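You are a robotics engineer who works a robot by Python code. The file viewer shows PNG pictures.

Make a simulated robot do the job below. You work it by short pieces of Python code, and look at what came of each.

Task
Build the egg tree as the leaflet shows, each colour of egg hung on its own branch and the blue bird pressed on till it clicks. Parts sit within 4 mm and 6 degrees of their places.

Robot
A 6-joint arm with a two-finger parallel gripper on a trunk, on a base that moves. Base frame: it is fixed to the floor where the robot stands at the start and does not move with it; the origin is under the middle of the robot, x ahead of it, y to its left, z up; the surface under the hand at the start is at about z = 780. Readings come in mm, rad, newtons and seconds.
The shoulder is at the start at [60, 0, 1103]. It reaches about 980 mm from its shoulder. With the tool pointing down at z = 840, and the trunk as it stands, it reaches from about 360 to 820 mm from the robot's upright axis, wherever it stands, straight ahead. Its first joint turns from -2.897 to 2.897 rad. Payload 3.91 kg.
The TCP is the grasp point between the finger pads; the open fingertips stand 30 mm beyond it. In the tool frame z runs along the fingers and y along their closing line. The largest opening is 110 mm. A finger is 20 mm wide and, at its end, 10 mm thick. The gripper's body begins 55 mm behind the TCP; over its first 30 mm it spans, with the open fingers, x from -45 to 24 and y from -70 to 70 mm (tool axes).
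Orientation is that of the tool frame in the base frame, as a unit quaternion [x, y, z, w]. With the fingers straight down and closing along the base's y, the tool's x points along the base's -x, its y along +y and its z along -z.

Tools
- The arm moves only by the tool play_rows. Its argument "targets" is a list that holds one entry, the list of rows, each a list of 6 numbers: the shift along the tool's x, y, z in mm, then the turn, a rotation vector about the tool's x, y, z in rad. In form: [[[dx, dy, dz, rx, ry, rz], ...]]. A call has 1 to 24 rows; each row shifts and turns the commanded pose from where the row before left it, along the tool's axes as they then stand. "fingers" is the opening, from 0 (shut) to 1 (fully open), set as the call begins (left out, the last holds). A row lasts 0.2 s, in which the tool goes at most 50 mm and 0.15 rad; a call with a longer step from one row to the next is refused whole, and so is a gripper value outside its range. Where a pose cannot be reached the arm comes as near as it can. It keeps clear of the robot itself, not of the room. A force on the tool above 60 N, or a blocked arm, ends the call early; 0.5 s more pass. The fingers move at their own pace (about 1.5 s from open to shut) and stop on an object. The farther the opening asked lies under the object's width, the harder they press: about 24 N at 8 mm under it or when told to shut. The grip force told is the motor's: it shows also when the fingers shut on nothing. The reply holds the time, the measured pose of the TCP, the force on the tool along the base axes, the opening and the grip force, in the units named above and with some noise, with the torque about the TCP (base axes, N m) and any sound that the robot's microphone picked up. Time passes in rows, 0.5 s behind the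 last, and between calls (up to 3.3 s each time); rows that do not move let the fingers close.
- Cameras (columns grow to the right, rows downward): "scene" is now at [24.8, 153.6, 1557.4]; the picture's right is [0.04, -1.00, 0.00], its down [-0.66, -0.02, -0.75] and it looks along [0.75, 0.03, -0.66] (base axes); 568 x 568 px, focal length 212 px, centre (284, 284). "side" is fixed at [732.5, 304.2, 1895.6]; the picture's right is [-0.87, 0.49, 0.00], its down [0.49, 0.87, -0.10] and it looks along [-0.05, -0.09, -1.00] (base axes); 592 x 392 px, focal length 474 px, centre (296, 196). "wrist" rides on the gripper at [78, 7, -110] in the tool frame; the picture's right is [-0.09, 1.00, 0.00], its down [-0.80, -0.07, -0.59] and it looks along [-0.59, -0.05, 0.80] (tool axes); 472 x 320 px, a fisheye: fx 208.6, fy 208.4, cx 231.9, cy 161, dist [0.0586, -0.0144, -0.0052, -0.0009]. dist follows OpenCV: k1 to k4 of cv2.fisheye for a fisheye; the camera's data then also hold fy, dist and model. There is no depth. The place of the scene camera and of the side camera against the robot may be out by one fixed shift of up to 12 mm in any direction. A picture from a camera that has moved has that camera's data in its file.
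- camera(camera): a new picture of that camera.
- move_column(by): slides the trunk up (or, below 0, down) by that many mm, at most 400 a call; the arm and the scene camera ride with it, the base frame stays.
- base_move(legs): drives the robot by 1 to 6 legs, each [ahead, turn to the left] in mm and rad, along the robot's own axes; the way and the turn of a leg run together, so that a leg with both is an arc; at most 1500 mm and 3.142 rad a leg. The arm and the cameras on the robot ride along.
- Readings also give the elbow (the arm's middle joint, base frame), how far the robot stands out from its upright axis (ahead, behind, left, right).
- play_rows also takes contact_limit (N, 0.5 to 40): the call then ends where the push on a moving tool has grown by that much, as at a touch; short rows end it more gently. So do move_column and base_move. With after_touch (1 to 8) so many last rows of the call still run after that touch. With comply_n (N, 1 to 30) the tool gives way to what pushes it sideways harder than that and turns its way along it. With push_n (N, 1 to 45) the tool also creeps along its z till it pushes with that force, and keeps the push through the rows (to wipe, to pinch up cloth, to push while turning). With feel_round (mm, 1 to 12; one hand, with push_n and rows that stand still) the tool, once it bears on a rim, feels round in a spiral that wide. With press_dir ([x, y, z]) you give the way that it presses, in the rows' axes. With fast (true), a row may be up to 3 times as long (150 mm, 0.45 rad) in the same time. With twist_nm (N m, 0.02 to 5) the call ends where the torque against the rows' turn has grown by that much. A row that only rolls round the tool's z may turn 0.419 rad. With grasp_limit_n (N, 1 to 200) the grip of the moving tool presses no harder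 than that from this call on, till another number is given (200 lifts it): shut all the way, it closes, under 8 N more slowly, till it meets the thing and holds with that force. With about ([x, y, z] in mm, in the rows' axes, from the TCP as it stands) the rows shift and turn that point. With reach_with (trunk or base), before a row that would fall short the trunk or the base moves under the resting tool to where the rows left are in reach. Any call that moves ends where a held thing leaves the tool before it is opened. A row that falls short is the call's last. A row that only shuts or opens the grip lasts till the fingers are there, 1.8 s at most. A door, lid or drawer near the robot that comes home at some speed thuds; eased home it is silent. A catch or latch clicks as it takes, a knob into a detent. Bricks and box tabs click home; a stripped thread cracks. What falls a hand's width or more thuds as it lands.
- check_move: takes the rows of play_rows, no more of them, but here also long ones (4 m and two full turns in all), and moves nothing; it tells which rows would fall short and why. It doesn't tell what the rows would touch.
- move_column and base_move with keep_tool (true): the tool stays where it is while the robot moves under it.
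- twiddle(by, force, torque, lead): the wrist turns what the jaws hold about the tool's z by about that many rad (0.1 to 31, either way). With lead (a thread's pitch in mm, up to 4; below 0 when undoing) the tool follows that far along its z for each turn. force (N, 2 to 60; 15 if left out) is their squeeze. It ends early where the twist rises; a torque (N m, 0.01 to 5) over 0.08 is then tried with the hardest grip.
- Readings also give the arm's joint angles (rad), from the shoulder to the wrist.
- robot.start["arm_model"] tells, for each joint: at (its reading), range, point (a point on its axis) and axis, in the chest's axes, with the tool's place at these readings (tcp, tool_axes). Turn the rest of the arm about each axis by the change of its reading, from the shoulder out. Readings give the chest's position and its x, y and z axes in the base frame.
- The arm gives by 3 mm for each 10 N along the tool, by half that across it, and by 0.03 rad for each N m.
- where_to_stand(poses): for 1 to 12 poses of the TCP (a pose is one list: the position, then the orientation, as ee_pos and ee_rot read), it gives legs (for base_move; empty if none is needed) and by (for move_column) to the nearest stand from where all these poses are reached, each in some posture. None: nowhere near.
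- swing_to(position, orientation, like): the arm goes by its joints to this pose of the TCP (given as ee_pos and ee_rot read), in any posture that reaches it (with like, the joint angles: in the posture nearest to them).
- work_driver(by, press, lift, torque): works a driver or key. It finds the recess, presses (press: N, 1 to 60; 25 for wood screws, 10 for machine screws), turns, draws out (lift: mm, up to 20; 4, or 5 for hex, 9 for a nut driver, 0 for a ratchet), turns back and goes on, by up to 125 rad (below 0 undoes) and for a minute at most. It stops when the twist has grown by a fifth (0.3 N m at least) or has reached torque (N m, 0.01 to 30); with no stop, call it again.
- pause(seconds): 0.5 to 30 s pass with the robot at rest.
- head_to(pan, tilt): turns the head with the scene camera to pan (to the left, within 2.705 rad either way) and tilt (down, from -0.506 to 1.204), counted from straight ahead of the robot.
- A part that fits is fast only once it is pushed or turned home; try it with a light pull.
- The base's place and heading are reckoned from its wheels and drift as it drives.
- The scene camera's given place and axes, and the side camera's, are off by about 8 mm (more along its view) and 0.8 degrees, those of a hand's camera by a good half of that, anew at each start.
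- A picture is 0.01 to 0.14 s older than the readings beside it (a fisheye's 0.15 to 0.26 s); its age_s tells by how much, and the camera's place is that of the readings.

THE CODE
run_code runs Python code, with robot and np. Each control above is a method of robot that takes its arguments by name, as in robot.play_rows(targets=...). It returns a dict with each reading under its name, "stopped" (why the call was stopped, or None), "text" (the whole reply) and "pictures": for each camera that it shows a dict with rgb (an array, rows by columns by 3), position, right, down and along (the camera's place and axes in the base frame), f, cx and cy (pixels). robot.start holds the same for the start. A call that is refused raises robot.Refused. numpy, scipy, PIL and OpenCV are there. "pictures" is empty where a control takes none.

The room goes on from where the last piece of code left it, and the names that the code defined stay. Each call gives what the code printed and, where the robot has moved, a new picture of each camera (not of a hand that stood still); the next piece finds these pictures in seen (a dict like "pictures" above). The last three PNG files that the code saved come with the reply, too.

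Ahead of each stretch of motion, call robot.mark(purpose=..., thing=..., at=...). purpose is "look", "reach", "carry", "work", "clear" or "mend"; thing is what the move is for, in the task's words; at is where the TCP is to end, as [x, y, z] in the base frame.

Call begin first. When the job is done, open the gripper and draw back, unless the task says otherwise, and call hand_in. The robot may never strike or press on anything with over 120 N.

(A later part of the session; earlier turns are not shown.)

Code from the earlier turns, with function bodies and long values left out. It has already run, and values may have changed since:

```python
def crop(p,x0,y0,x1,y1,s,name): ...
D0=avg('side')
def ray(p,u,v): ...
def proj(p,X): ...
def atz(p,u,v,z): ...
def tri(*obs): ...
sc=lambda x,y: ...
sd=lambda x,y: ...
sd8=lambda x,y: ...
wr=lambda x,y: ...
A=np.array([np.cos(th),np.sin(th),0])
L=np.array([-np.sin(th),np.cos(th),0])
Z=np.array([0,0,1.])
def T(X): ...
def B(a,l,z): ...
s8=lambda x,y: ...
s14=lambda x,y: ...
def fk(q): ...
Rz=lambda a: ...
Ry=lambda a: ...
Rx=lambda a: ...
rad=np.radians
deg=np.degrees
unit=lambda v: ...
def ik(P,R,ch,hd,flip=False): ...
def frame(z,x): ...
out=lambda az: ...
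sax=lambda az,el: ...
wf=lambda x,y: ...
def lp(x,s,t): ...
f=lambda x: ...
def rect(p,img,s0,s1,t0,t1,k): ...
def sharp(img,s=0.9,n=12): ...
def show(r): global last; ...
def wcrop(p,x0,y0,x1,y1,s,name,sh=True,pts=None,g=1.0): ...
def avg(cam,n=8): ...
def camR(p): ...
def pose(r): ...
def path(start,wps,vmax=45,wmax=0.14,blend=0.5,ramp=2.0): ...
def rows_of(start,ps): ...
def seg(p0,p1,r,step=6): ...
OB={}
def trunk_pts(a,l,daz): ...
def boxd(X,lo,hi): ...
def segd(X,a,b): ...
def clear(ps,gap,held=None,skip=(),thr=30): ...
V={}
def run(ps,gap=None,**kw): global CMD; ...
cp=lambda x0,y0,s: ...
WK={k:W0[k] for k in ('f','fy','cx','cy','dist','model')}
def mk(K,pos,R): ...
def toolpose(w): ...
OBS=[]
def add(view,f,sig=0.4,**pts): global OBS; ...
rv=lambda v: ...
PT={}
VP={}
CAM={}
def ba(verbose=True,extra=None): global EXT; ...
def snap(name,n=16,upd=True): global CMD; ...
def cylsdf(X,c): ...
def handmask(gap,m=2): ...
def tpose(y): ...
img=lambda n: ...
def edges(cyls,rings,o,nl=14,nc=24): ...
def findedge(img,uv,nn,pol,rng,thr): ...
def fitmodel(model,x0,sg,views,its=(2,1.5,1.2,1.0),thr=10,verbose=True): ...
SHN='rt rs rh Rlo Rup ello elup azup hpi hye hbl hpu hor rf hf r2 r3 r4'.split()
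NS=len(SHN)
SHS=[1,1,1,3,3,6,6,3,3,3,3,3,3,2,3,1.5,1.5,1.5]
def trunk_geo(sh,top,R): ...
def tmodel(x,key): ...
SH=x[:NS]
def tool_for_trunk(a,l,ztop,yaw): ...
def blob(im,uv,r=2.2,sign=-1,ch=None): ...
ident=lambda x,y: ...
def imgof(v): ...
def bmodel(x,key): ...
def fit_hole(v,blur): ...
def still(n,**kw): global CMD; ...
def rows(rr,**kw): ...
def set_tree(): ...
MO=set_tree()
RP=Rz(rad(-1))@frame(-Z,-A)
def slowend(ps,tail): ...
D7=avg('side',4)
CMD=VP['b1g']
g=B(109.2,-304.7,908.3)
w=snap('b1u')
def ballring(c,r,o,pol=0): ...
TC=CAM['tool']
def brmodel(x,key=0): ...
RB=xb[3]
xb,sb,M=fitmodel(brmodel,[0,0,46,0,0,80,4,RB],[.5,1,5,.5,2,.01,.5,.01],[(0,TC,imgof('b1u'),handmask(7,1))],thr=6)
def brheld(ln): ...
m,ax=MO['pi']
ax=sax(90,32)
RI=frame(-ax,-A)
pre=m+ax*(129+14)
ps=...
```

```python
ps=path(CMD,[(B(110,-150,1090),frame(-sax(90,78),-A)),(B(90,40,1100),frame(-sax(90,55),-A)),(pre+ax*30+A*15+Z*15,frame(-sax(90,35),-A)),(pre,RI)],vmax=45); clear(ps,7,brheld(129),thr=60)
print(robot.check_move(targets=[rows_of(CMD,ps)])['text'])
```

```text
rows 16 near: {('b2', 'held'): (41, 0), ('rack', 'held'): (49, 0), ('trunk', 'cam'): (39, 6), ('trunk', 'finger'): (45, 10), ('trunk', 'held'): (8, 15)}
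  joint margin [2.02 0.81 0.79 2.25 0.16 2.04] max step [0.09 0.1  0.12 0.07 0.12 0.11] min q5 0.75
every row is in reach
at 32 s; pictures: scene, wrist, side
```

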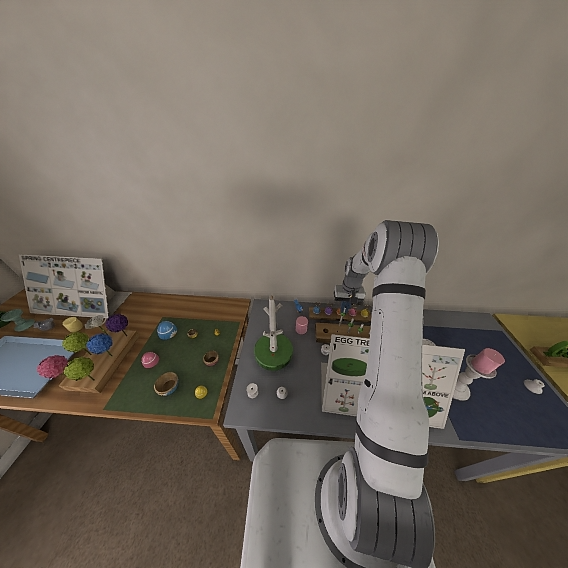

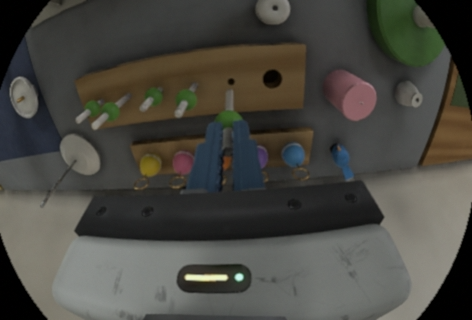

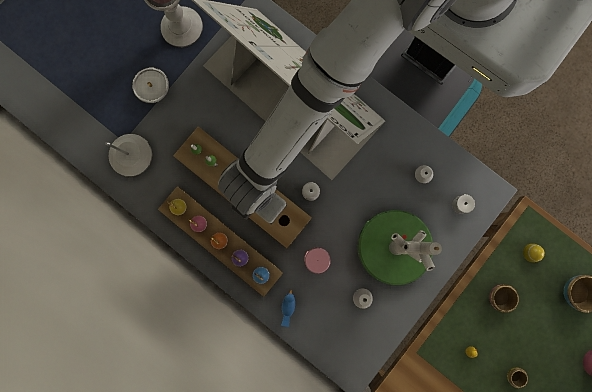

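```python
pre=m+ax*(129+24)
ps=path(CMD,[(B(115,-150,1100),frame(-sax(90,78),-A)),(B(95,40,1110),frame(-sax(90,55),-A)),(pre+ax*22+A*15+Z*15,frame(-sax(90,35),-A)),(pre,RI)],vmax=45); clear(ps,7,brheld(129),thr=60)
r=run(ps); w=snap('p1'); S8=avg('scene',4); D8=avg('side',4)
wcrop(w,0,0,472,240,3,'a.png',g=1.2,pts=[proj(CAM['p1'],X) for X in PT.values()]+[proj(CAM['p1'],v[0]) for v in MO.values()]); wcrop(w,170,40,290,140,10,'b.png',g=1.2)
```

```text
rows 16 near: {('b2', 'held'): (41, 0), ('rack', 'held'): (50, 0), ('trunk', 'cam'): (50, 6), ('trunk', 'held'): (18, 15), ('trunk', 'finger'): (53, 10)}
  joint margin [2.01 0.8  0.77 2.25 0.14 2.05] max step [0.09 0.1  0.11 0.07 0.12 0.11] min q5 0.75
t 35.5 stop None T [   0.41  155.58 1001.3 ] F [0.1, -0.3, -0.1] M [0.03, -0.02, 0.02] gap 6.6 23.7 q [-0.848, 1.255, 0.0, 0.848, -0.611, 1.859, 0.948]
    {"joints allow a turn about the tool's z of": [1.92, -3.84]}
   err vs cmd (tool) [-0.68 -1.23 -1.37] [-3.74  0.5   0.91]
   fused [   0.81  155.71 1001.05] vs cmd [-1.07 -0.94 -1.35] [-2.96  0.73  1.08]
at 35 s; pictures: scene, wrist, side, a.png, b.png
```

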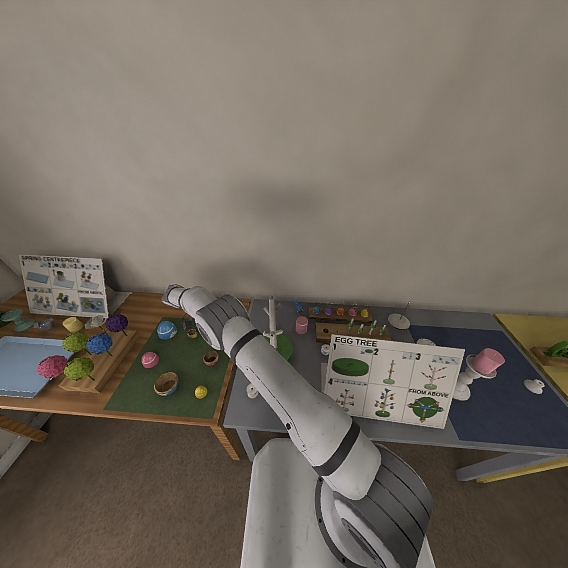

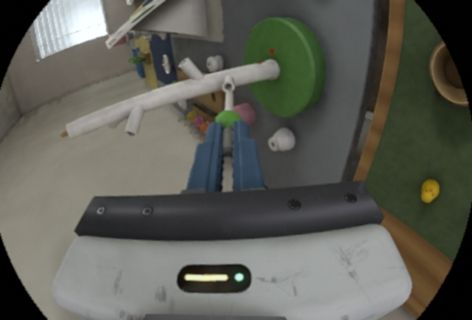

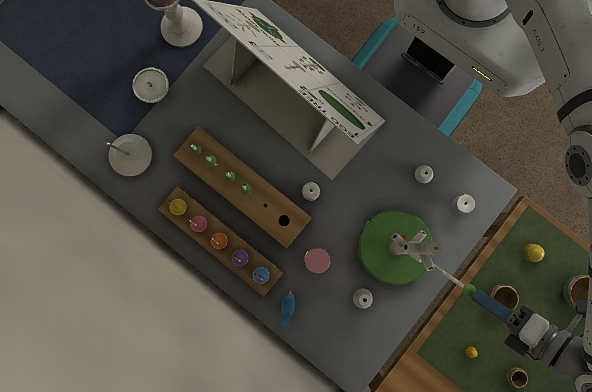

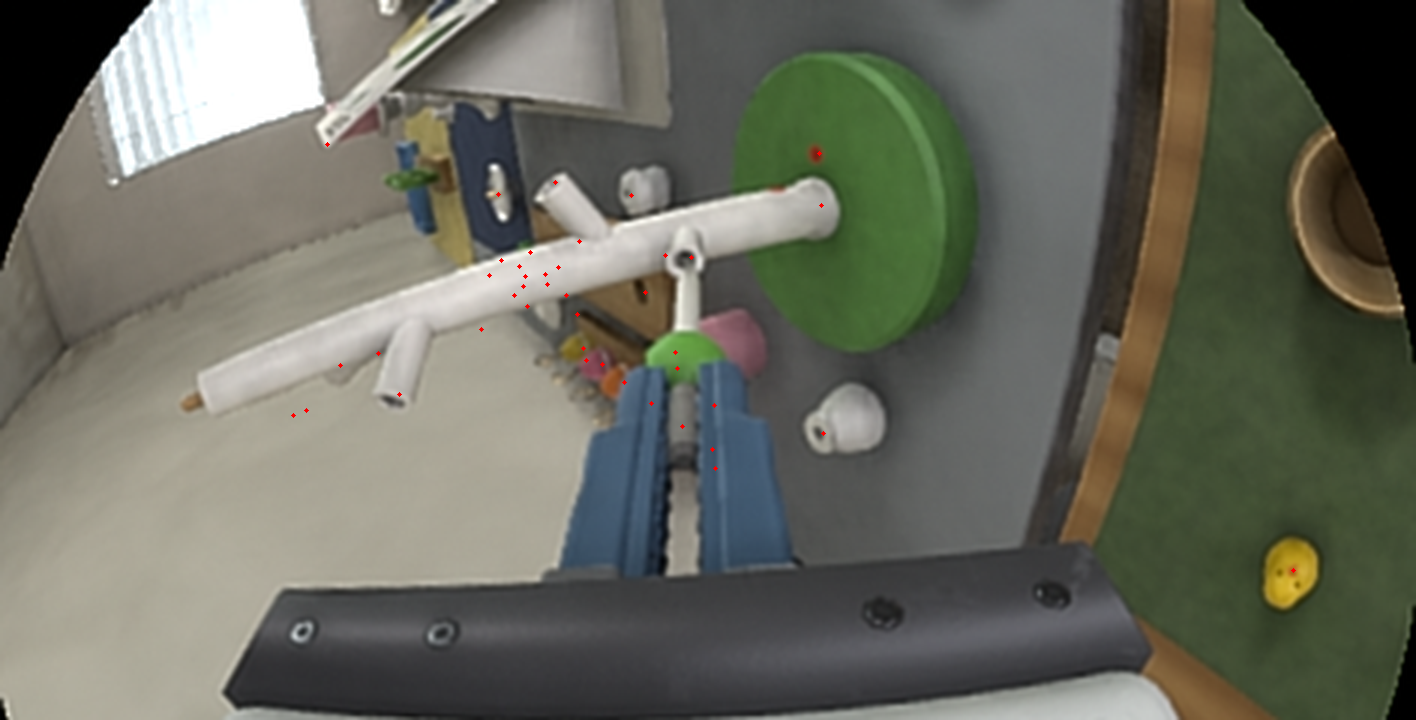

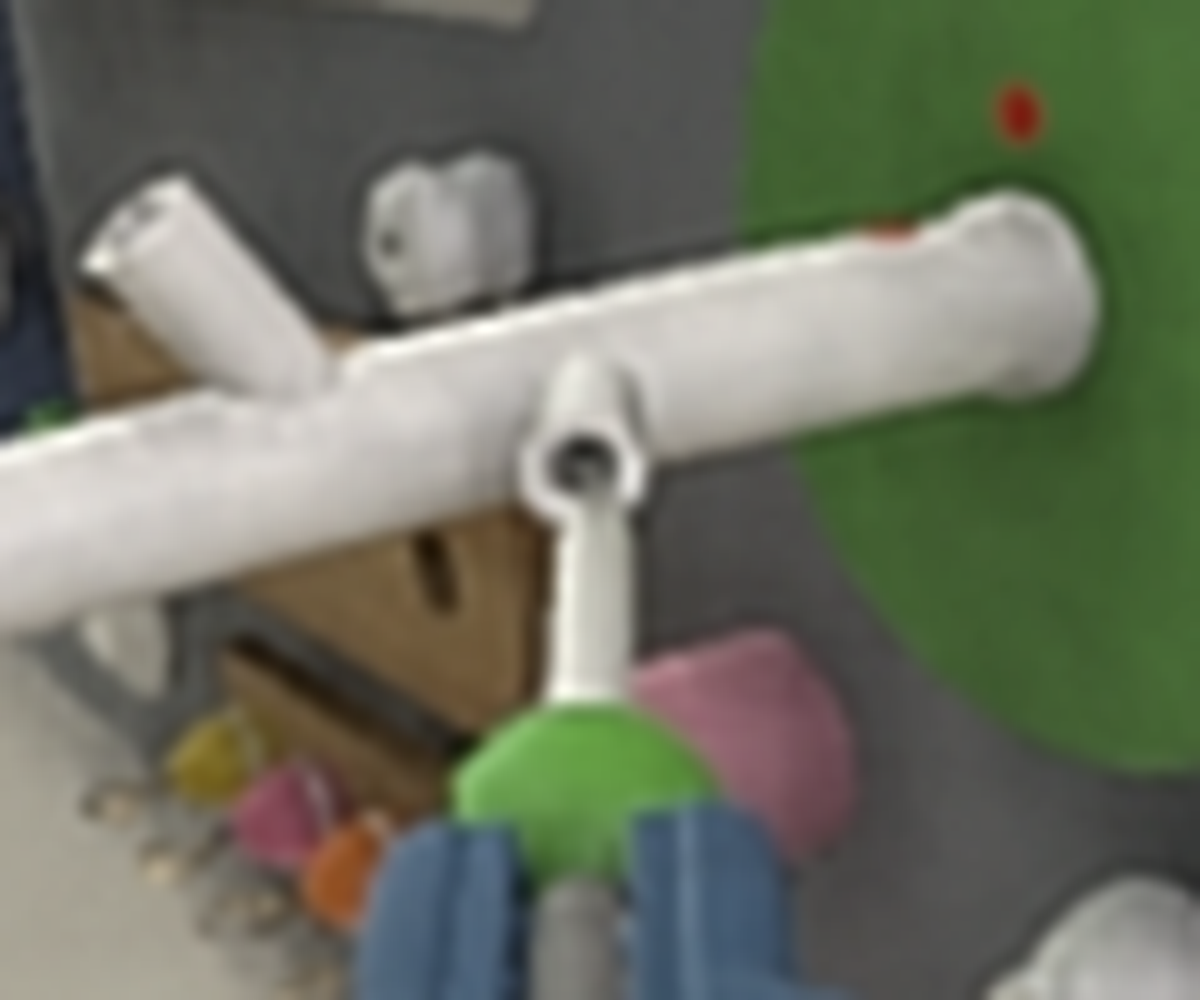

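```python
im=imgof('p1'); f3=cp(0,0,3)
add('p1',ident,0.3,dot=blob(im,f3(816,153),4.5,1,[1,-1,0]),v3=blob(im,f3(818,433),2.5),v4=blob(im,f3(627,193),2))
add('p1',f3,0.7,leafTL=(328,147),yel=(1291,573),Eye=(575,348),Epi=(595,364))
ba(['p1','b1g','b1u','dot','hole','ttop','leafTL']+['k%d'%i for i in range(1,6)]+['Eye','Epi'])
def recam():
    t=CAM['tool']; used={o[0] for o in OBS}
    for n in V:
        if n not in used: p,R=toolpose(V[n]); VP[n]=(p,R); CAM[n]=mk(WK,p+R@t['position'],R@camR(t))
recam(); TC=CAM['tool']
def rodmask(ln,gap=7):
    hm=handmask(gap); X=np.array([[0,0,z] for z in np.linspace(30,ln,40)]); c=proj(CAM['tool'],X); b=proj(CAM['tool'],[0,0,43])
    return lambda uv:hm(uv)&(np.linalg.norm(uv[:,None]-c,axis=2).min(1)>5.5)&(np.linalg.norm(uv-b,axis=1)>17)
vs=[(0,CAM['t0'],img('t0'),handmask(110)),(0,CAM['t1'],img('t1'),handmask(60)),(0,CAM['t2'],img('t2'),handmask(44)),(0,CAM['side'],np.mean(D0['all'],0),None),
    (1,CAM['t11'],img('t11'),handmask(36)),(1,CAM['side'],D7['all'][0],None),(1,CAM['p1'],img('p1'),rodmask(129))]
x,sd_,M=fitmodel(tmodel,list(SH)+[111.5,-250,1121,0,.2,89]+[-.5,-13,1122,.4,0,0],SHS+[2,2,2,1,1,4]*2,vs,its=(2,1.5,1))
for n,a,b in zip(SHN,x,sd_): print(n,round(a,2),round(b,2),end='; ')
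print(); print(x[NS:NS+6],sd_[NS:NS+6]); print(x[NS+6:],sd_[NS+6:]); XT2=x
wcrop(V['p1'],50,45,290,150,6,'a.png',pts=proj(CAM['p1'],edges(*tmodel(x,1),CAM['p1']['position'])[0][M[6][0]]))
p,R=VP['p1']
wcrop(D8,385,225,490,310,12,'c.png',pts=proj(CAM['side'],np.array([p+R[:,2]*z for z in(30,43,129)]+[v[0] for v in trunk_geo(x[:NS],*tpose(x[NS+6:]))[2].values()])))
```

```text
ext [-4.29  1.63  3.31 -3.73 -0.42 -3.15] sd [0.41 0.28 0.48 0.98 1.42 1.29] cost 140.4 283
tool res [ 0.49 -0.39  0.32 -0.95 -0.28  0.03 -0.44 -0.4   0.27  0.38 -0.43  0.36 -0.04  0.1  -0.23  0.53]
b1g [-0.44  0.34  2.07 -0.19  0.44 -0.53]
b1u [ 0.37 -0.34 -0.69 -0.53 -0.89 -0.03]
p1 [-0.46 -0.02 -0.46  1.65  1.58 -0.73]
  res t0 v4 [0.41 0.61]
  res p1 v4 [ 7.62 -2.68]
Epi [ 235.21 -398.07  809.98] [1.14 0.69 1.97]
Eye [ 234.37 -459.81  809.78] [1.29 0.87 2.23]
dot [-29.77 -11.59 812.8 ] [0.54 0.51 0.78]
hole [ -0.54 -11.94 812.73] [0.71 0.83 1.57]
k1 [ 109.39 -304.13  868.19] [0.65 0.38 1.3 ]
k2 [ 108.29 -353.68  868.78] [0.7  0.43 1.39]
k3 [ 107.62 -403.06  838.29] [0.85 0.64 1.56]
k4 [ 107.34 -453.21  867.62] [0.83 0.69 1.26]
k5 [ 106.59 -503.03  837.64] [0.91 0.84 1.41]
leafTL [ -76.09 -217.73 1042.03] [0.6  0.71 1.09]
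ttop [ 111.22 -250.05 1119.66] [0.83 0.4  1.24]
n [91, 348, 320, 348, 251, 386, 257] rms px 0.3698565187344542
rt 10.18 0.03; rs 8.2 0.02; rh 3.75 0.03; Rlo 36.66 0.04; Rup 36.81 0.04; ello 33.12 0.33; elup 33.15 0.3; azup 124.97 0.07; hpi 200.7 0.16; hye 160.56 0.13; hbl 183.41 0.53; hpu 71.8 0.13; hor 51.55 0.15; rf 16.99 0.05; hf 306.07 0.27; r2 12.13 0.06; r3 13.31 0.06; r4 14.42 0.07; 
[ 111.1  -250.05 1120.49    0.16    0.27   89.03] [0.06 0.03 0.12 0.01 0.02 0.06]
[   0.75  -11.98 1120.99    0.18    0.14    0.22] [0.06 0.07 0.09 0.03 0.02 0.07]
at 35 s; pictures: a.png, c.png
```

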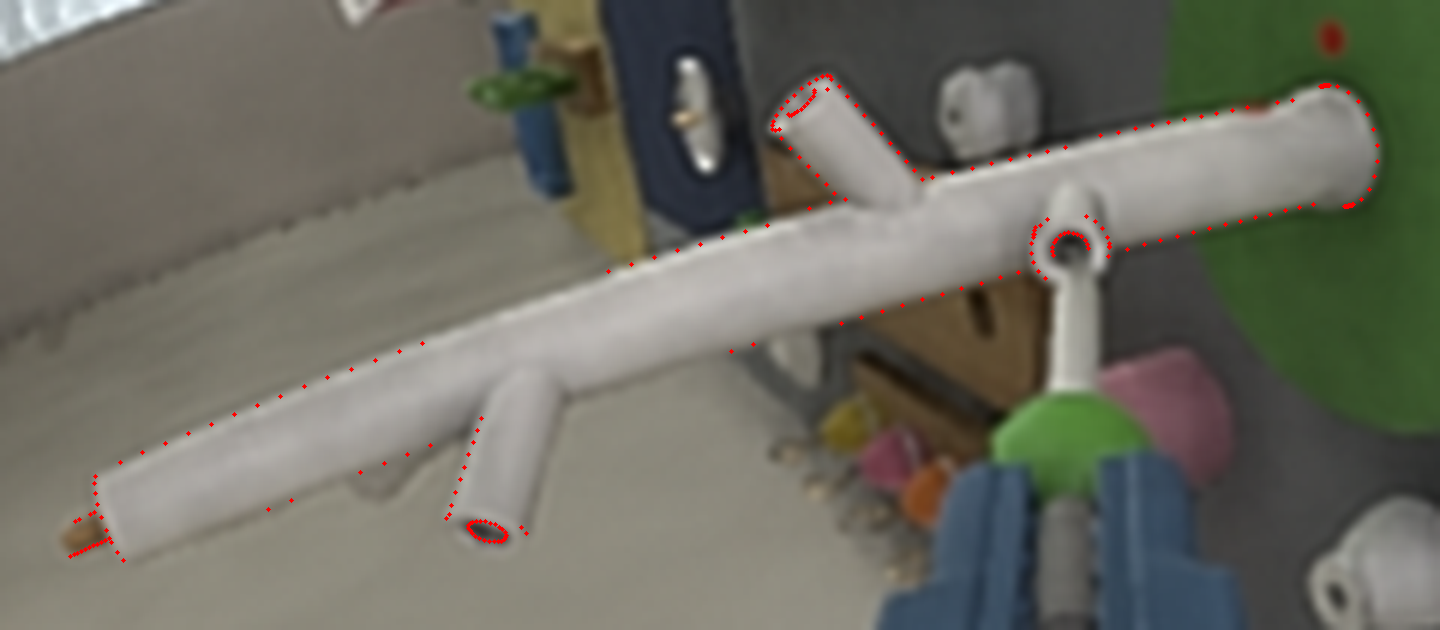

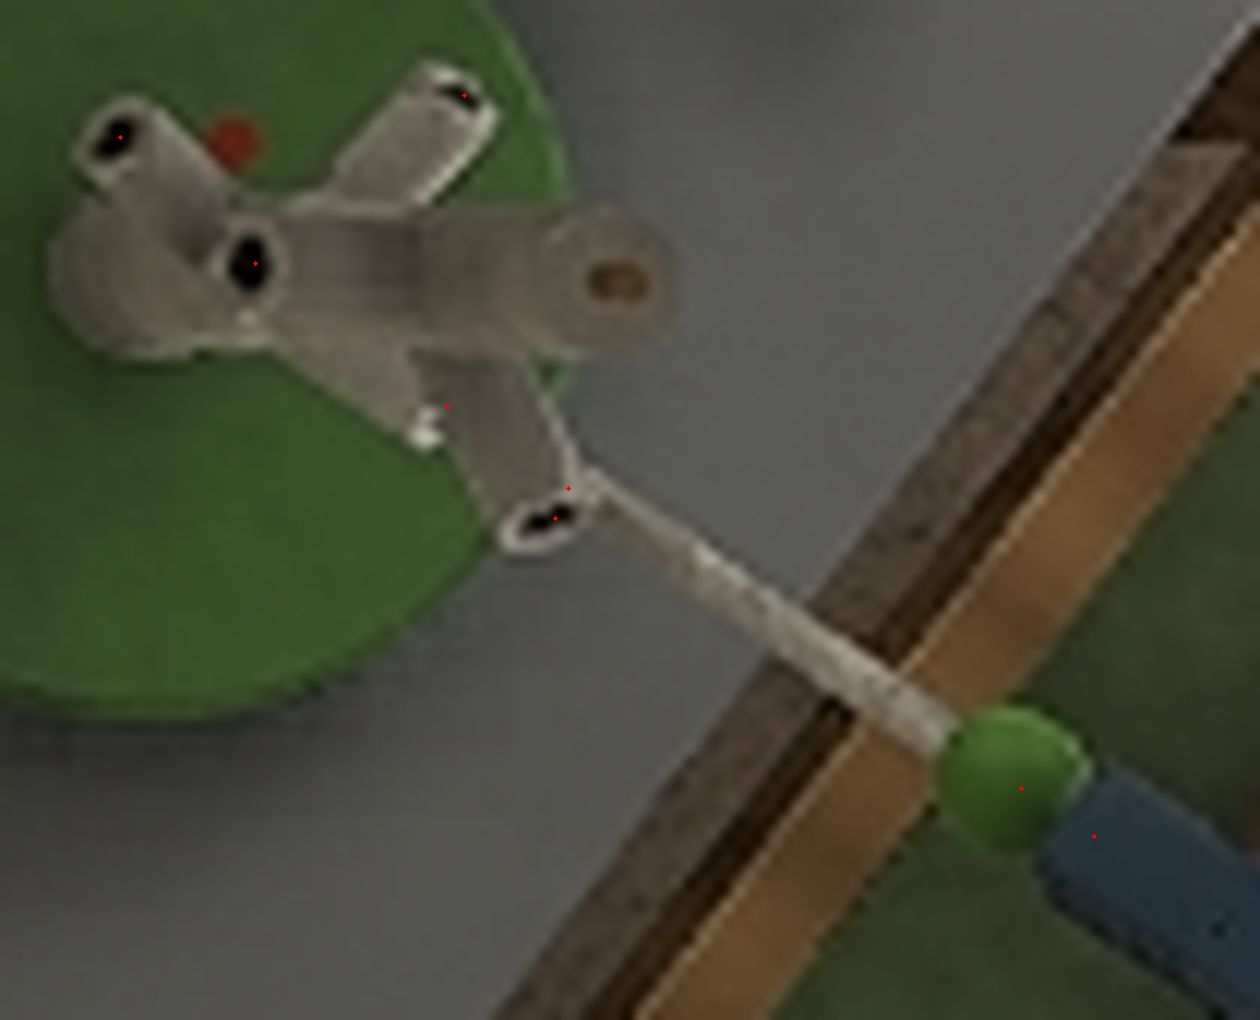

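```python
add('p1',cp(170,40,10),0.35,v4=(391,243))
ba(['p1','b1g','b1u','dot','hole','ttop']+['k%d'%i for i in range(1,6)]); recam(); TC=CAM['tool']
SH=XT2[:NS]; TX=XT2[NS+6:]
def tree_fit(v,mask,sg=(1.5,1.5,1.5,.5,.5,1),el=False):
    def mdl(x,k):
        sh=SH.copy(); sh[5:7]+=x[6]; return trunk_geo(sh,*tpose(x[:6]))[:2]
    x,sd_,M=fitmodel(mdl,list(TX)+[0],list(sg)+[4 if el else .01],[(0,CAM[v],img(v),mask)],its=(2,1.5,1),thr=7); print(x,sd_)
    return x[:6],M
x,M=tree_fit('p1',rodmask(129),el=True)
p,R=VP['p1']; m,ax=trunk_geo(SH,*tpose(x))[2]['pi']; print('mouth in tool',R.T@(m-p),deg(R.T@ax))
uv=cp(170,40,10)(584,462); o,d=ray(TC,*uv); zz=(R.T@(m-p))[2]; print(o+d*(zz-o[2])/d[2])
xb,sb,M=fitmodel(brmodel,[0,0,43,0,0,80,4,RB],[.5,1,5,.5,2,.01,.5,.01],[(0,TC,imgof('p1'),handmask(7,1))],thr=6); print(xb,sb)
# side camera: bead
xs,ss,_=fitmodel(lambda x,k:([],[ballring(p+R@x[:3],x[3],CAM['side']['position'])]),[0,0,44,11.5],[3,.01,3,1],[(0,CAM['side'],D8['all'][0],None)],thr=5); print('side bead',xs)
xs,ss,_=fitmodel(lambda x,k:trunk_geo(SH,*tpose(x))[:2],TX,[2,2,.01,.5,.5,2],[(0,CAM['side'],D8['all'][0],None)],thr=5); print('side trunk',xs, R.T@(trunk_geo(SH,*tpose(xs))[2]['pi'][0]-p))
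# slope of the front stub from its two outlines
f10=cp(170,40,10)
def onplane(cam,uv,p0,n): o,d=ray(cam,*uv); return o+d*((p0-o)@n)/(d@n)
for a_,b_ in [((190,182),(330,345)),((88,275),(195,385))]:
    d=T(onplane(CAM['p1'],f10(*a_),B(0,-11.7,0),L))-T(onplane(CAM['p1'],f10(*b_),B(0,-11.7,0),L)); print(deg(np.arctan2(d[2],-d[0])))
```

```text
ext [-4.08  1.65  3.41 -3.61 -1.4  -3.15] sd [0.4  0.28 0.47 0.97 1.39 1.29] cost 73.9 283
tool res [ 0.5  -0.28  0.33 -0.86 -0.28  0.14 -0.44 -0.31  0.28  0.48 -0.42  0.44 -0.03  0.21 -0.23  0.63]
b1g [-0.31  0.27  1.9  -0.02  0.39 -0.34]
b1u [ 0.37 -0.39 -0.75 -0.62 -0.94  0.05]
p1 [-0.24  0.   -0.33  0.77  0.89  0.37]
dot [-29.52 -11.67 813.15] [0.54 0.5  0.75]
hole [ -0.42 -11.84 812.53] [0.71 0.83 1.56]
k1 [ 109.52 -304.22  867.81] [0.65 0.38 1.29]
k2 [ 108.37 -353.78  868.51] [0.7  0.43 1.37]
k3 [ 107.69 -403.12  838.11] [0.85 0.63 1.55]
k4 [ 107.39 -453.29  867.39] [0.83 0.69 1.25]
k5 [ 106.67 -503.13  837.41] [0.91 0.84 1.4 ]
ttop [ 111.12 -249.99 1119.58] [0.83 0.4  1.24]
n [267] rms px 0.338849317606328
[   1.57  -12.15 1121.33    0.15    0.21    0.03   -0.39] [0.1  0.3  0.06 0.08 0.03 0.19 0.34]
mouth in tool [ -0.33  -2.08 153.28] [ -0.05  -1.04 -57.29]
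[  0.4   -1.83 153.28]
n [37] rms px 0.17427025521297104
[ 0.01 -0.37 43.26  0.09  0.09 80.    3.99 11.54] [0.47 0.15 1.22 0.51 0.16 0.01 0.06 0.01]
n [23] rms px 0.3247324014943762
side bead [ 0.84 -0.   45.16 11.02]
n [409] rms px 0.325354562199263
side trunk [   1.8   -12.46 1120.99    0.29    0.27    0.07] [ -0.34  -1.78 153.27]
32.04722460007679
33.53057888263554
at 35 s; pictures: none, as the robot has not moved
```

```python
SH[5:7]=32.8
def insert(mouth_t,ax,end_t,dirn=np.array([0,0,1.]),depth=31,lim=2.0):
    """mouth_t, end_t, dirn in the tool frame of CMD"""
    p,R=CMD; m=p+R@mouth_t; d=R@unit(dirn); c=np.cross(d,-ax); R2=rv(c)@R
    gap=(p+R@end_t-m)@ax; n=max(2,int(np.ceil((gap-4)/5)))
    ds=list(np.linspace(gap,4,n+1)[1:])+[2.5,1,-.5,-2,-4,-7,-11,-15,-18]+list(np.arange(-20,-depth-.1,-1.5))
    ps=[(m+ax*s-R2@end_t,R2) for s in ds][:24]
    robot.mark(purpose='carry',thing='branch',at=list(m-ax*25-R2@end_t))
    r=robot.play_rows(targets=[rows_of(CMD,ps)],contact_limit=lim); show(r); p_,R_=pose(r)
    print('end vs mouth (tool)',R2.T@(p_+R_@end_t-m)); return m,R2
mW,R2=insert(np.array([0,-1.9,153.3]),sax(90,32.8),np.array([0,-.25,129]))
w=snap('p2'); D9=avg('side',4)
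wcrop(w,170,40,290,140,10,'b.png',g=1.2); wcrop(D9,385,225,490,310,10,'c.png')
```

```text
t 40.1 stop stopped in row 21: the force on the tool changed by as much as was asked; the commanded pose now lies on the row's line, as far along as the tool got T [ -0.27 110.49 978.4 ] F [0.1, 0.3, 0.5] M [-0.04, 0.02, -0.01] gap 6.6 24.5 q [-0.806, 1.19, 0.0, 1.061, -0.618, 1.714, 1.005]
    {"joints allow a turn about the tool's z of": [1.92, -4.014], 'stopped in row 21': "the force on the tool changed by as much as was asked; the commanded pose now lies on the row's line, as far along as the tool got"}
end vs mouth (tool) [ 1.18 -2.83 26.  ]
   fused [ -0.2  111.31 978.32] vs cmd [ 0.97 -4.4  49.68] [-5.36  0.63 -1.22]
at 40 s; pictures: scene, wrist, side, b.png, c.png
```

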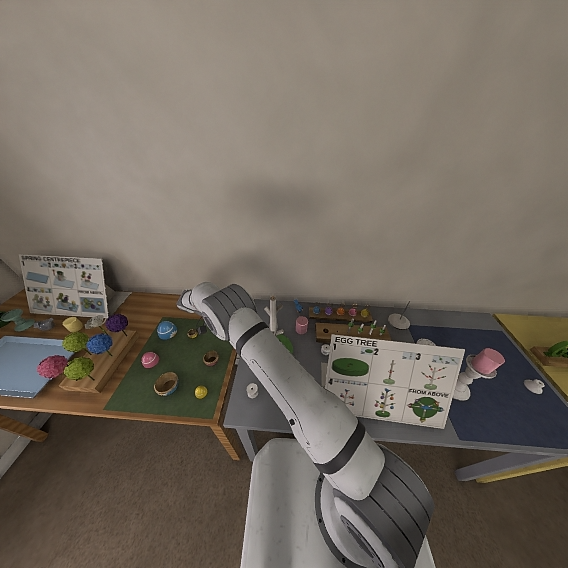

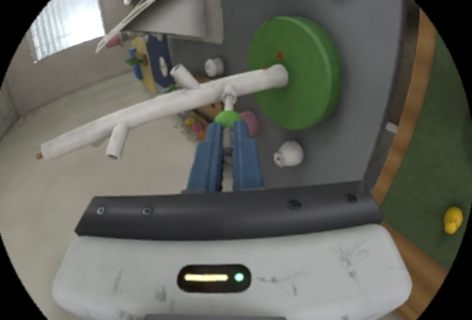

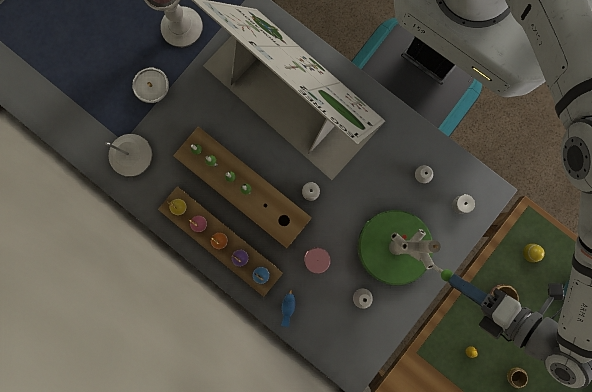

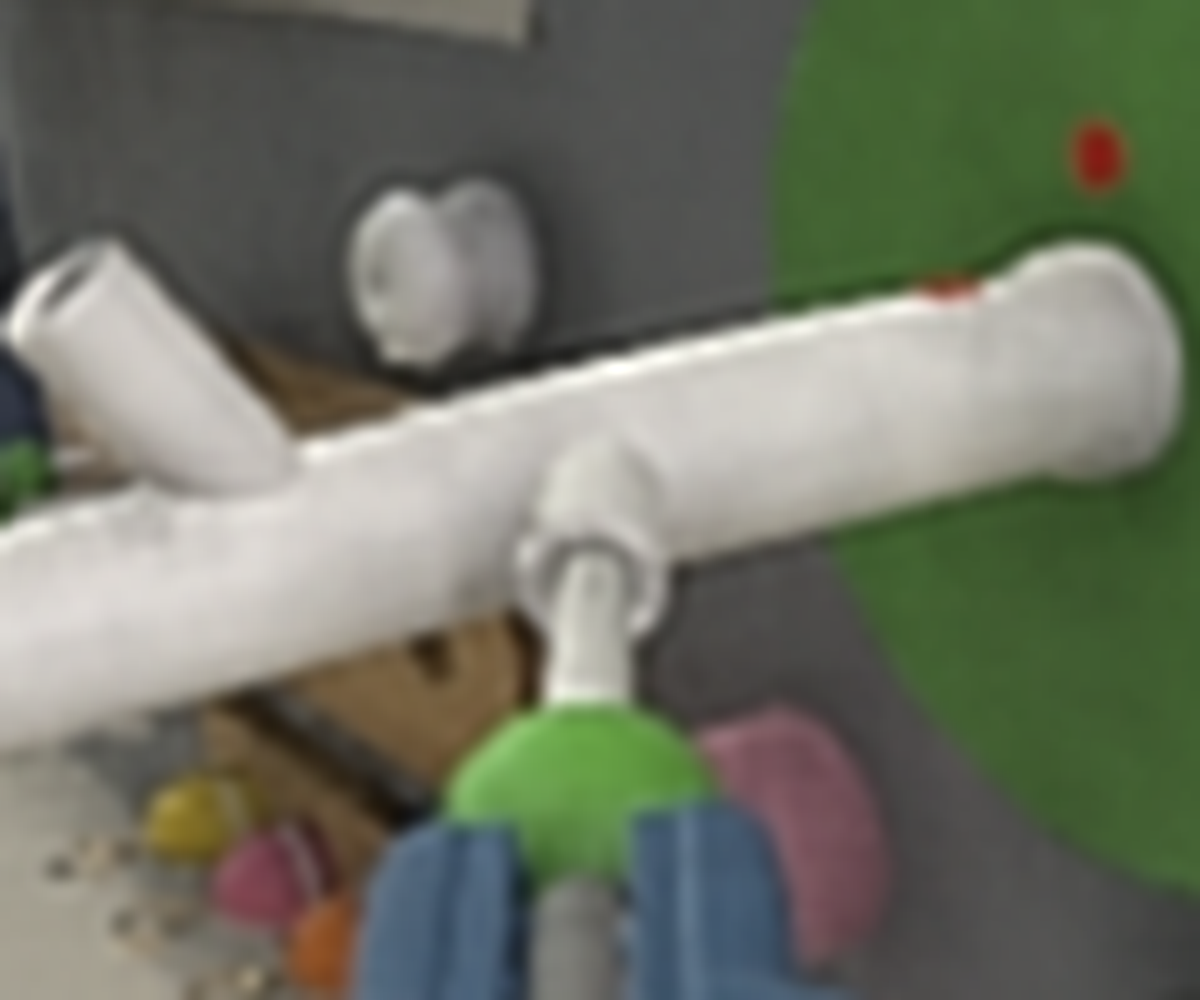

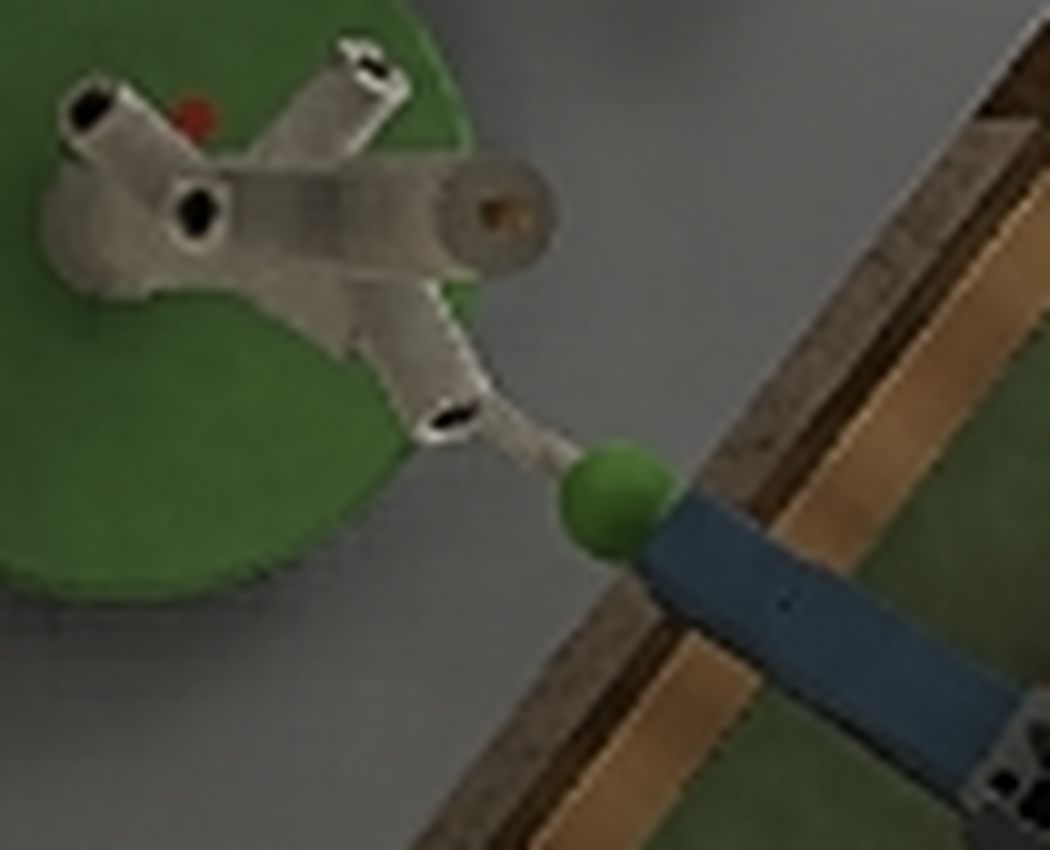

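```python
def relmouth(v,k,ln):
    x,M=tree_fit(v,rodmask(ln-26)); p,R=VP[v]; m,ax=trunk_geo(SH,*tpose(x))[2][k]; print('mouth in tool',R.T@(m-p),deg(R.T@ax)[:2]); return x,R.T@(m-p),ax
relmouth('p2','pi',129)
robot.mark(purpose='work',thing='long branch',at=list(CMD[0]))
r=still(4,push_n=3); w=snap('p3'); relmouth('p3','pi',129)
D10=avg('side',4); print(blob(D10['all'][0],(404,236.5),3.6,1,[1,-1,0]),blob(np.mean(D0['all'],0),(404,236.5),3.6,1,[1,-1,0]))
```

```text
n [257] rms px 0.3946494975881489
[  -0.44  -16.61 1122.43    0.68    0.02    0.67   -0.  ] [0.09 0.23 0.05 0.07 0.03 0.24 0.01]
mouth in tool [  0.61  -0.36 105.12] [ 0.63 -1.01]
t 41.0 stop None T [ -0.18 109.92 978.5 ] F [-0.8, 1.6, 3.4] M [-0.19, -0.05, 0.01] gap 6.6 24.0 q [-0.806, 1.189, 0.0, 1.065, -0.62, 1.71, 1.007]
    {'mean force': [-0.33, 1.21, 2.25], "joints allow a turn about the tool's z of": [1.92, -4.014]}
   fused [  0.17 110.44 978.03] vs cmd [-0.38 -0.22  0.89] [-0.37 -2.26  0.42]
n [249] rms px 0.4176392448752923
[   0.65  -18.69 1121.98    1.01    0.12    1.17   -0.  ] [0.09 0.22 0.05 0.07 0.03 0.22 0.01]
mouth in tool [  0.79  -0.49 105.16] [ 0.87 -1.32]
[403.89 236.51] [403.88 236.44]
at 41 s; pictures: scene, wrist, side
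```

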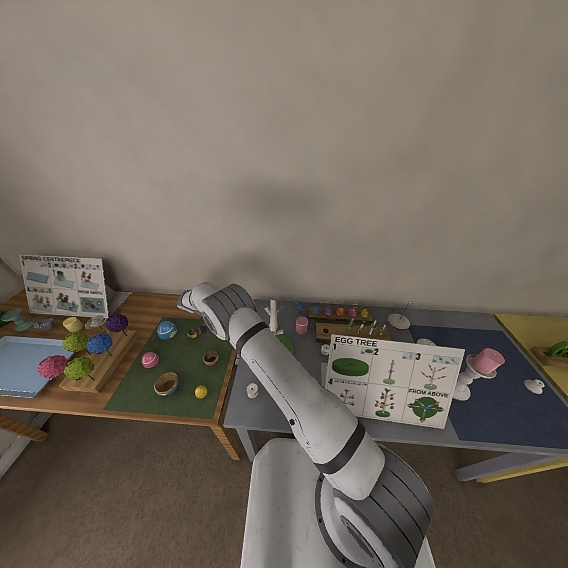

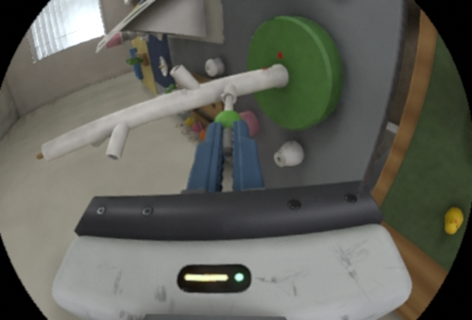

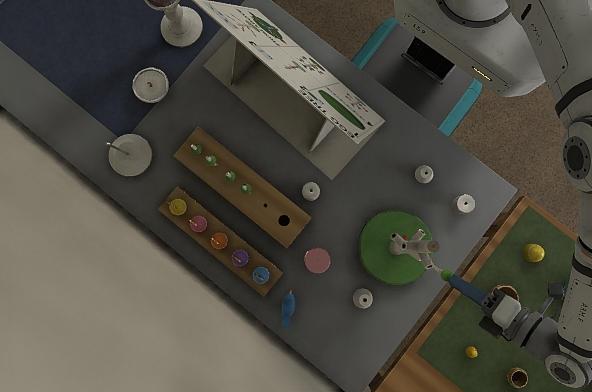

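```python
p0,R0=CMD
robot.mark(purpose='clear',thing='long branch',at=list(p0-R0[:,2]*55))
r=still(1,fingers=28/110); w=snap('p4'); x,_,_=relmouth('p4','pi',129)
xb,sb,M=fitmodel(lambda x,k:([],[ballring(x[:3],RB,TC['position'])]),[0,0,42],[.5,3,5],[(0,TC,imgof('p4'),handmask(28))],thr=5); print(xb,sb)
TX=np.array([0.8,-12,1121.3,.1,.15,0.1]); MO=set_tree()
def put_branch(k,ln):
    m,ax=MO[k]; OB['B'+k]=np.vstack([seg(m,m+ax*(ln+35),4,4),[[*(m+ax*ln),11.5]]])
put_branch('pi',62)
for i in range(2,6): k=PT['k%d'%i]; OB['b%d'%i]=np.vstack([seg(k-Z*(k[2]-812),k+Z*35,4),[[*k,11.5]]])
RPL=Rz(rad(-1))@frame(-Z,L); g=PT['k2'].copy(); g[2]=913.5
p0,R0=CMD
ps=path(CMD,[(p0-R0[:,2]*60,R0),(B(105,60,1100),frame(-sax(90,55),out(15))),(B(125,-170,1090),frame(-sax(90,85),out(60))),(g+Z*80,RPL),(g,RPL)],vmax=45,ramp=2.5); clear(ps,28,thr=50)
```

```text
t 41.8 stop None T [  1.24 109.44 976.  ] F [1.0, -0.9, -0.4] M [-0.01, 0.01, -0.01] gap 27.5 0.1 q [-0.806, 1.189, 0.0, 1.07, -0.62, 1.707, 1.011]
    {'mean force': [-0.42, 1.02, 1.19], "joints allow a turn about the tool's z of": [1.92, -4.014]}
   fused [  0.53 110.41 976.17] vs cmd [-0.35  1.56  1.02] [ 0.49  0.08 -0.31]
n [252] rms px 0.37267423911895764
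[   1.38  -12.86 1121.48    0.16    0.19    0.38   -0.  ] [0.1  0.23 0.05 0.07 0.03 0.24 0.01]
mouth in tool [  0.15   0.44 102.3 ] [ 0.17 -0.49]
n [6] rms px 0.41539792604439246
[-0.63  2.43 42.22] [0.68 0.52 1.56]
rows 22 near: {('Bpi', 'finger'): (8, 1), ('trunk', 'finger'): (48, 4), ('b2', 'finger'): (9, 21), ('b3', 'finger'): (39, 21)}
  joint margin [2.04 0.85 0.87 2.25 0.21 1.63] max step [0.07 0.08 0.08 0.06 0.08 0.06] min q5 0.65
at 42 s; pictures: scene, wrist, side
```

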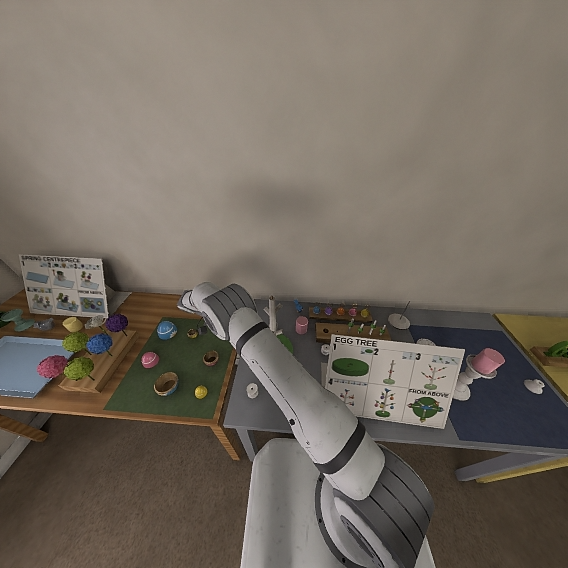

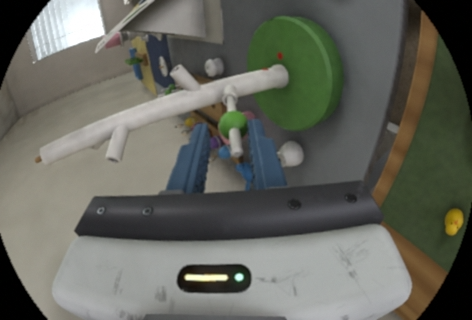

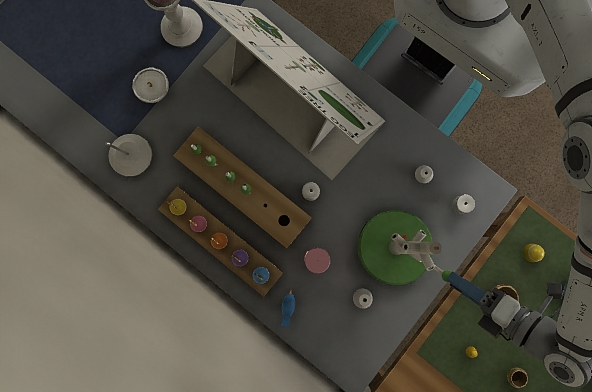

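```python
AZ={'pi':90,'ye':0,'bl':-90,'pu':125,'or':-125}
def put_branch(k,ln):
    m,_=MO[k]; ax=sax(AZ[k],30); OB['B'+k]=np.vstack([seg(m,m+ax*(ln+35),4,4),[[*(m+ax*ln),11.5]]])
put_branch('pi',62)
ps=path(CMD,[(p0+R0@[0,4,-68],R0),(B(105,60,1100),frame(-sax(90,55),out(15))),(B(125,-170,1090),frame(-sax(90,85),out(60))),(g+Z*80,RPL),(g,RPL)],vmax=45,ramp=2.5); clear(ps,28,thr=50)
print([ (R0.T@(q[0]-p0)).round(1) for q in ps[:4]])
robot.mark(purpose='reach',thing='long branch',at=list(g))
r=run(ps); w=snap('b2g'); D11=avg('side',4)
wcrop(w,0,0,472,240,3,'a.png',g=1.2,pts=[proj(CAM['b2g'],X) for X in PT.values()]); wcrop(w,170,80,290,200,9,'b.png',g=1.2)
```

```text
rows 22 near: {('Bpi', 'finger'): (5, 0), ('b2', 'finger'): (9, 21), ('b3', 'finger'): (39, 21)}
  joint margin [2.03 0.84 0.84 2.25 0.18 1.63] max step [0.07 0.08 0.09 0.06 0.09 0.06] min q5 0.65
[array([ 0. ,  0.5, -8.6]), array([ -0.9,   0.7, -31.5]), array([-10.1,  -9.7, -52.2]), array([-29. , -33.7, -55.4])]
t 46.6 stop None T [ 106.14 -353.4   910.6 ] F [0.4, -0.3, 0.1] M [0.01, 0.01, 0.0] gap 27.5 0.1 q [0.234, 0.925, 0.0, 1.569, 0.01, 0.648, 1.361]
    {"joints allow a turn about the tool's z of": [1.571, -4.363]}
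   err vs cmd (tool) [ 0.34 -2.23  2.9 ] [0.09 7.21 0.18]
   fused [ 106.6  -353.28  910.39] vs cmd [ 0.46 -1.78  3.11] [0.29 6.28 0.52]
at 47 s; pictures: scene, wrist, side, a.png, b.png
```

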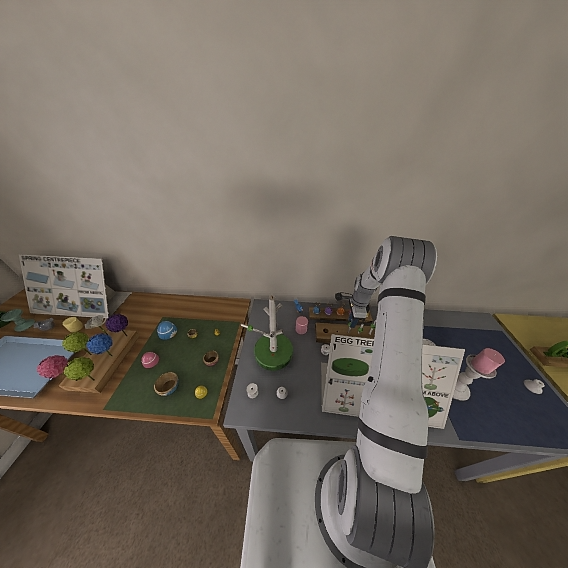

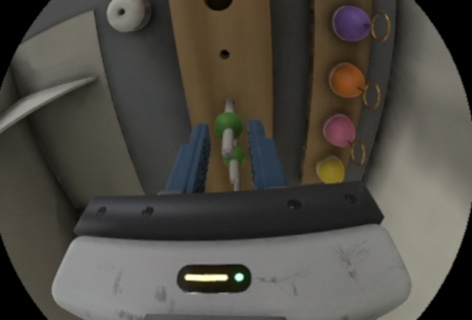

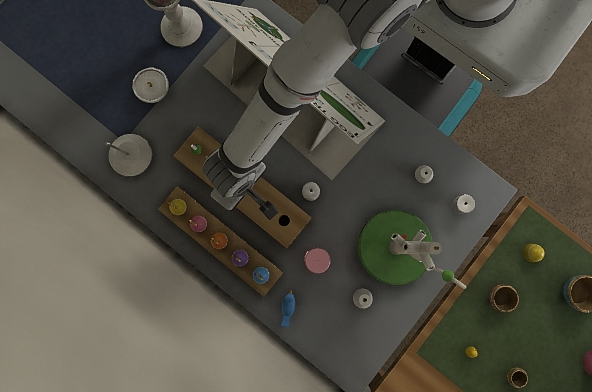

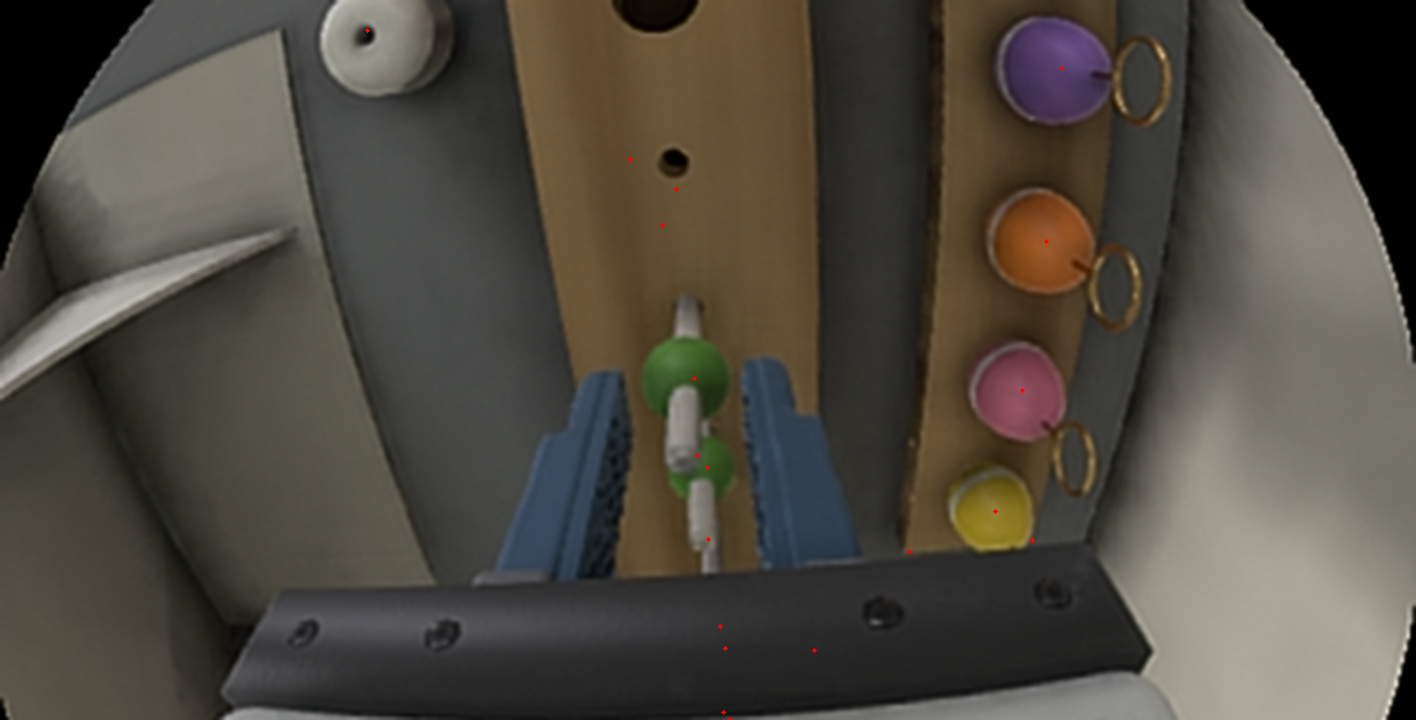

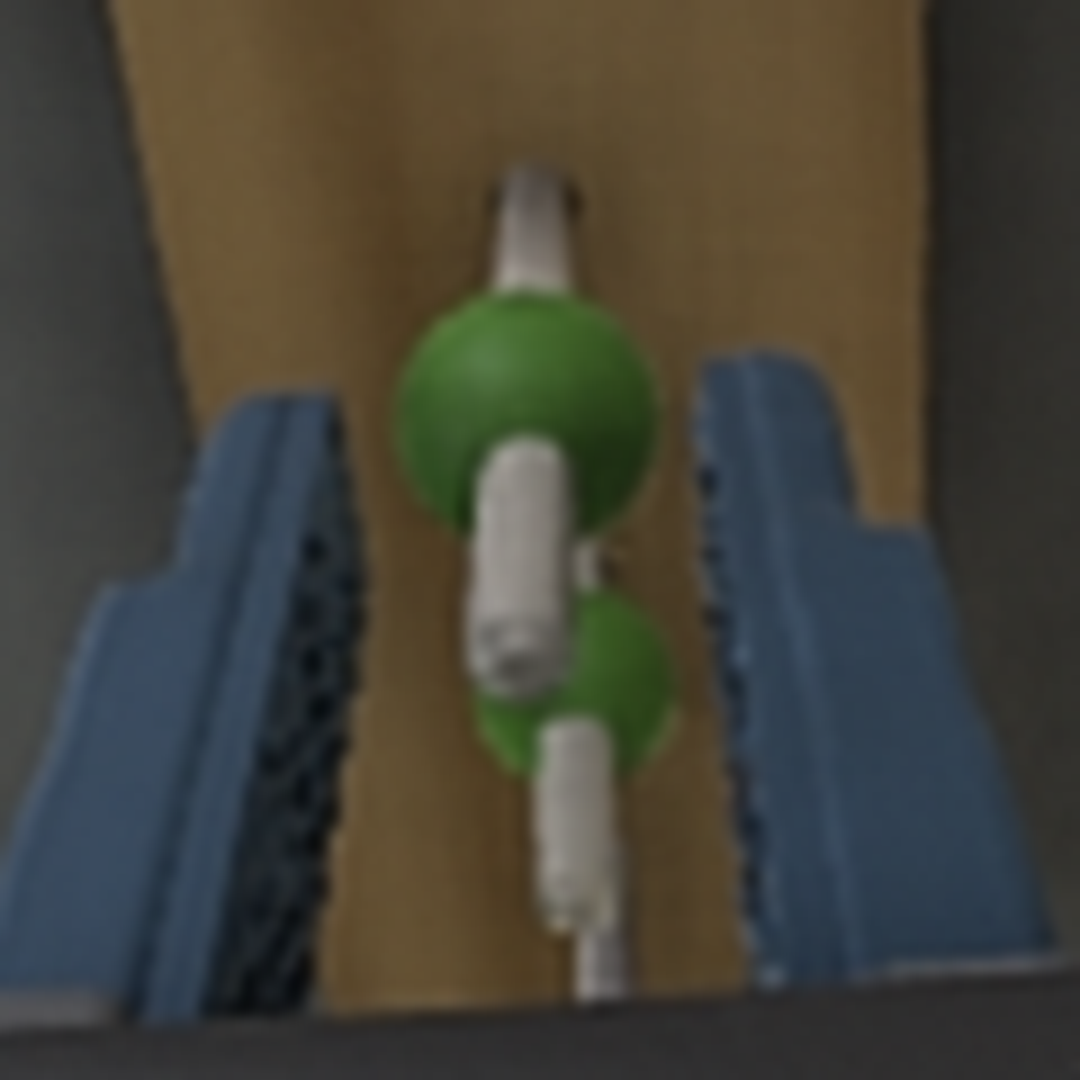

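```python
w2=avg('wrist',8); print(w2['position'],V['b2g']['position'],seen['wrist']['position'],w2['age_s'],V['b2g']['age_s'])
for im in (imgof('b2g'),w2['all'][0],seen['wrist']['rgb'].astype(float)):
    xb,sb,M=fitmodel(lambda x,k:([],[ballring(x[:3],x[3],TC['position'])]),[0,0,42,11.5],[3,3,.01,1],[(0,TC,im,handmask(28))],thr=5); print(xb)
print(robot.camera(camera='wrist')['taken'])
```

```text
[ 750.1  211.8 1020.3] [ 750.1  211.8 1020.3] [ 750.1  211.8 1020.3] 0.209 0.209
n [20] rms px 0.19057164754774203
[-1.12 -0.49 42.   11.45]
n [20] rms px 0.21626677536903466
[-1.1  -0.5  42.   11.45]
n [20] rms px 0.27428439273768557
[-1.12 -0.46 42.   11.49]
at 47 s; pictures: none, as the robot has not moved
```

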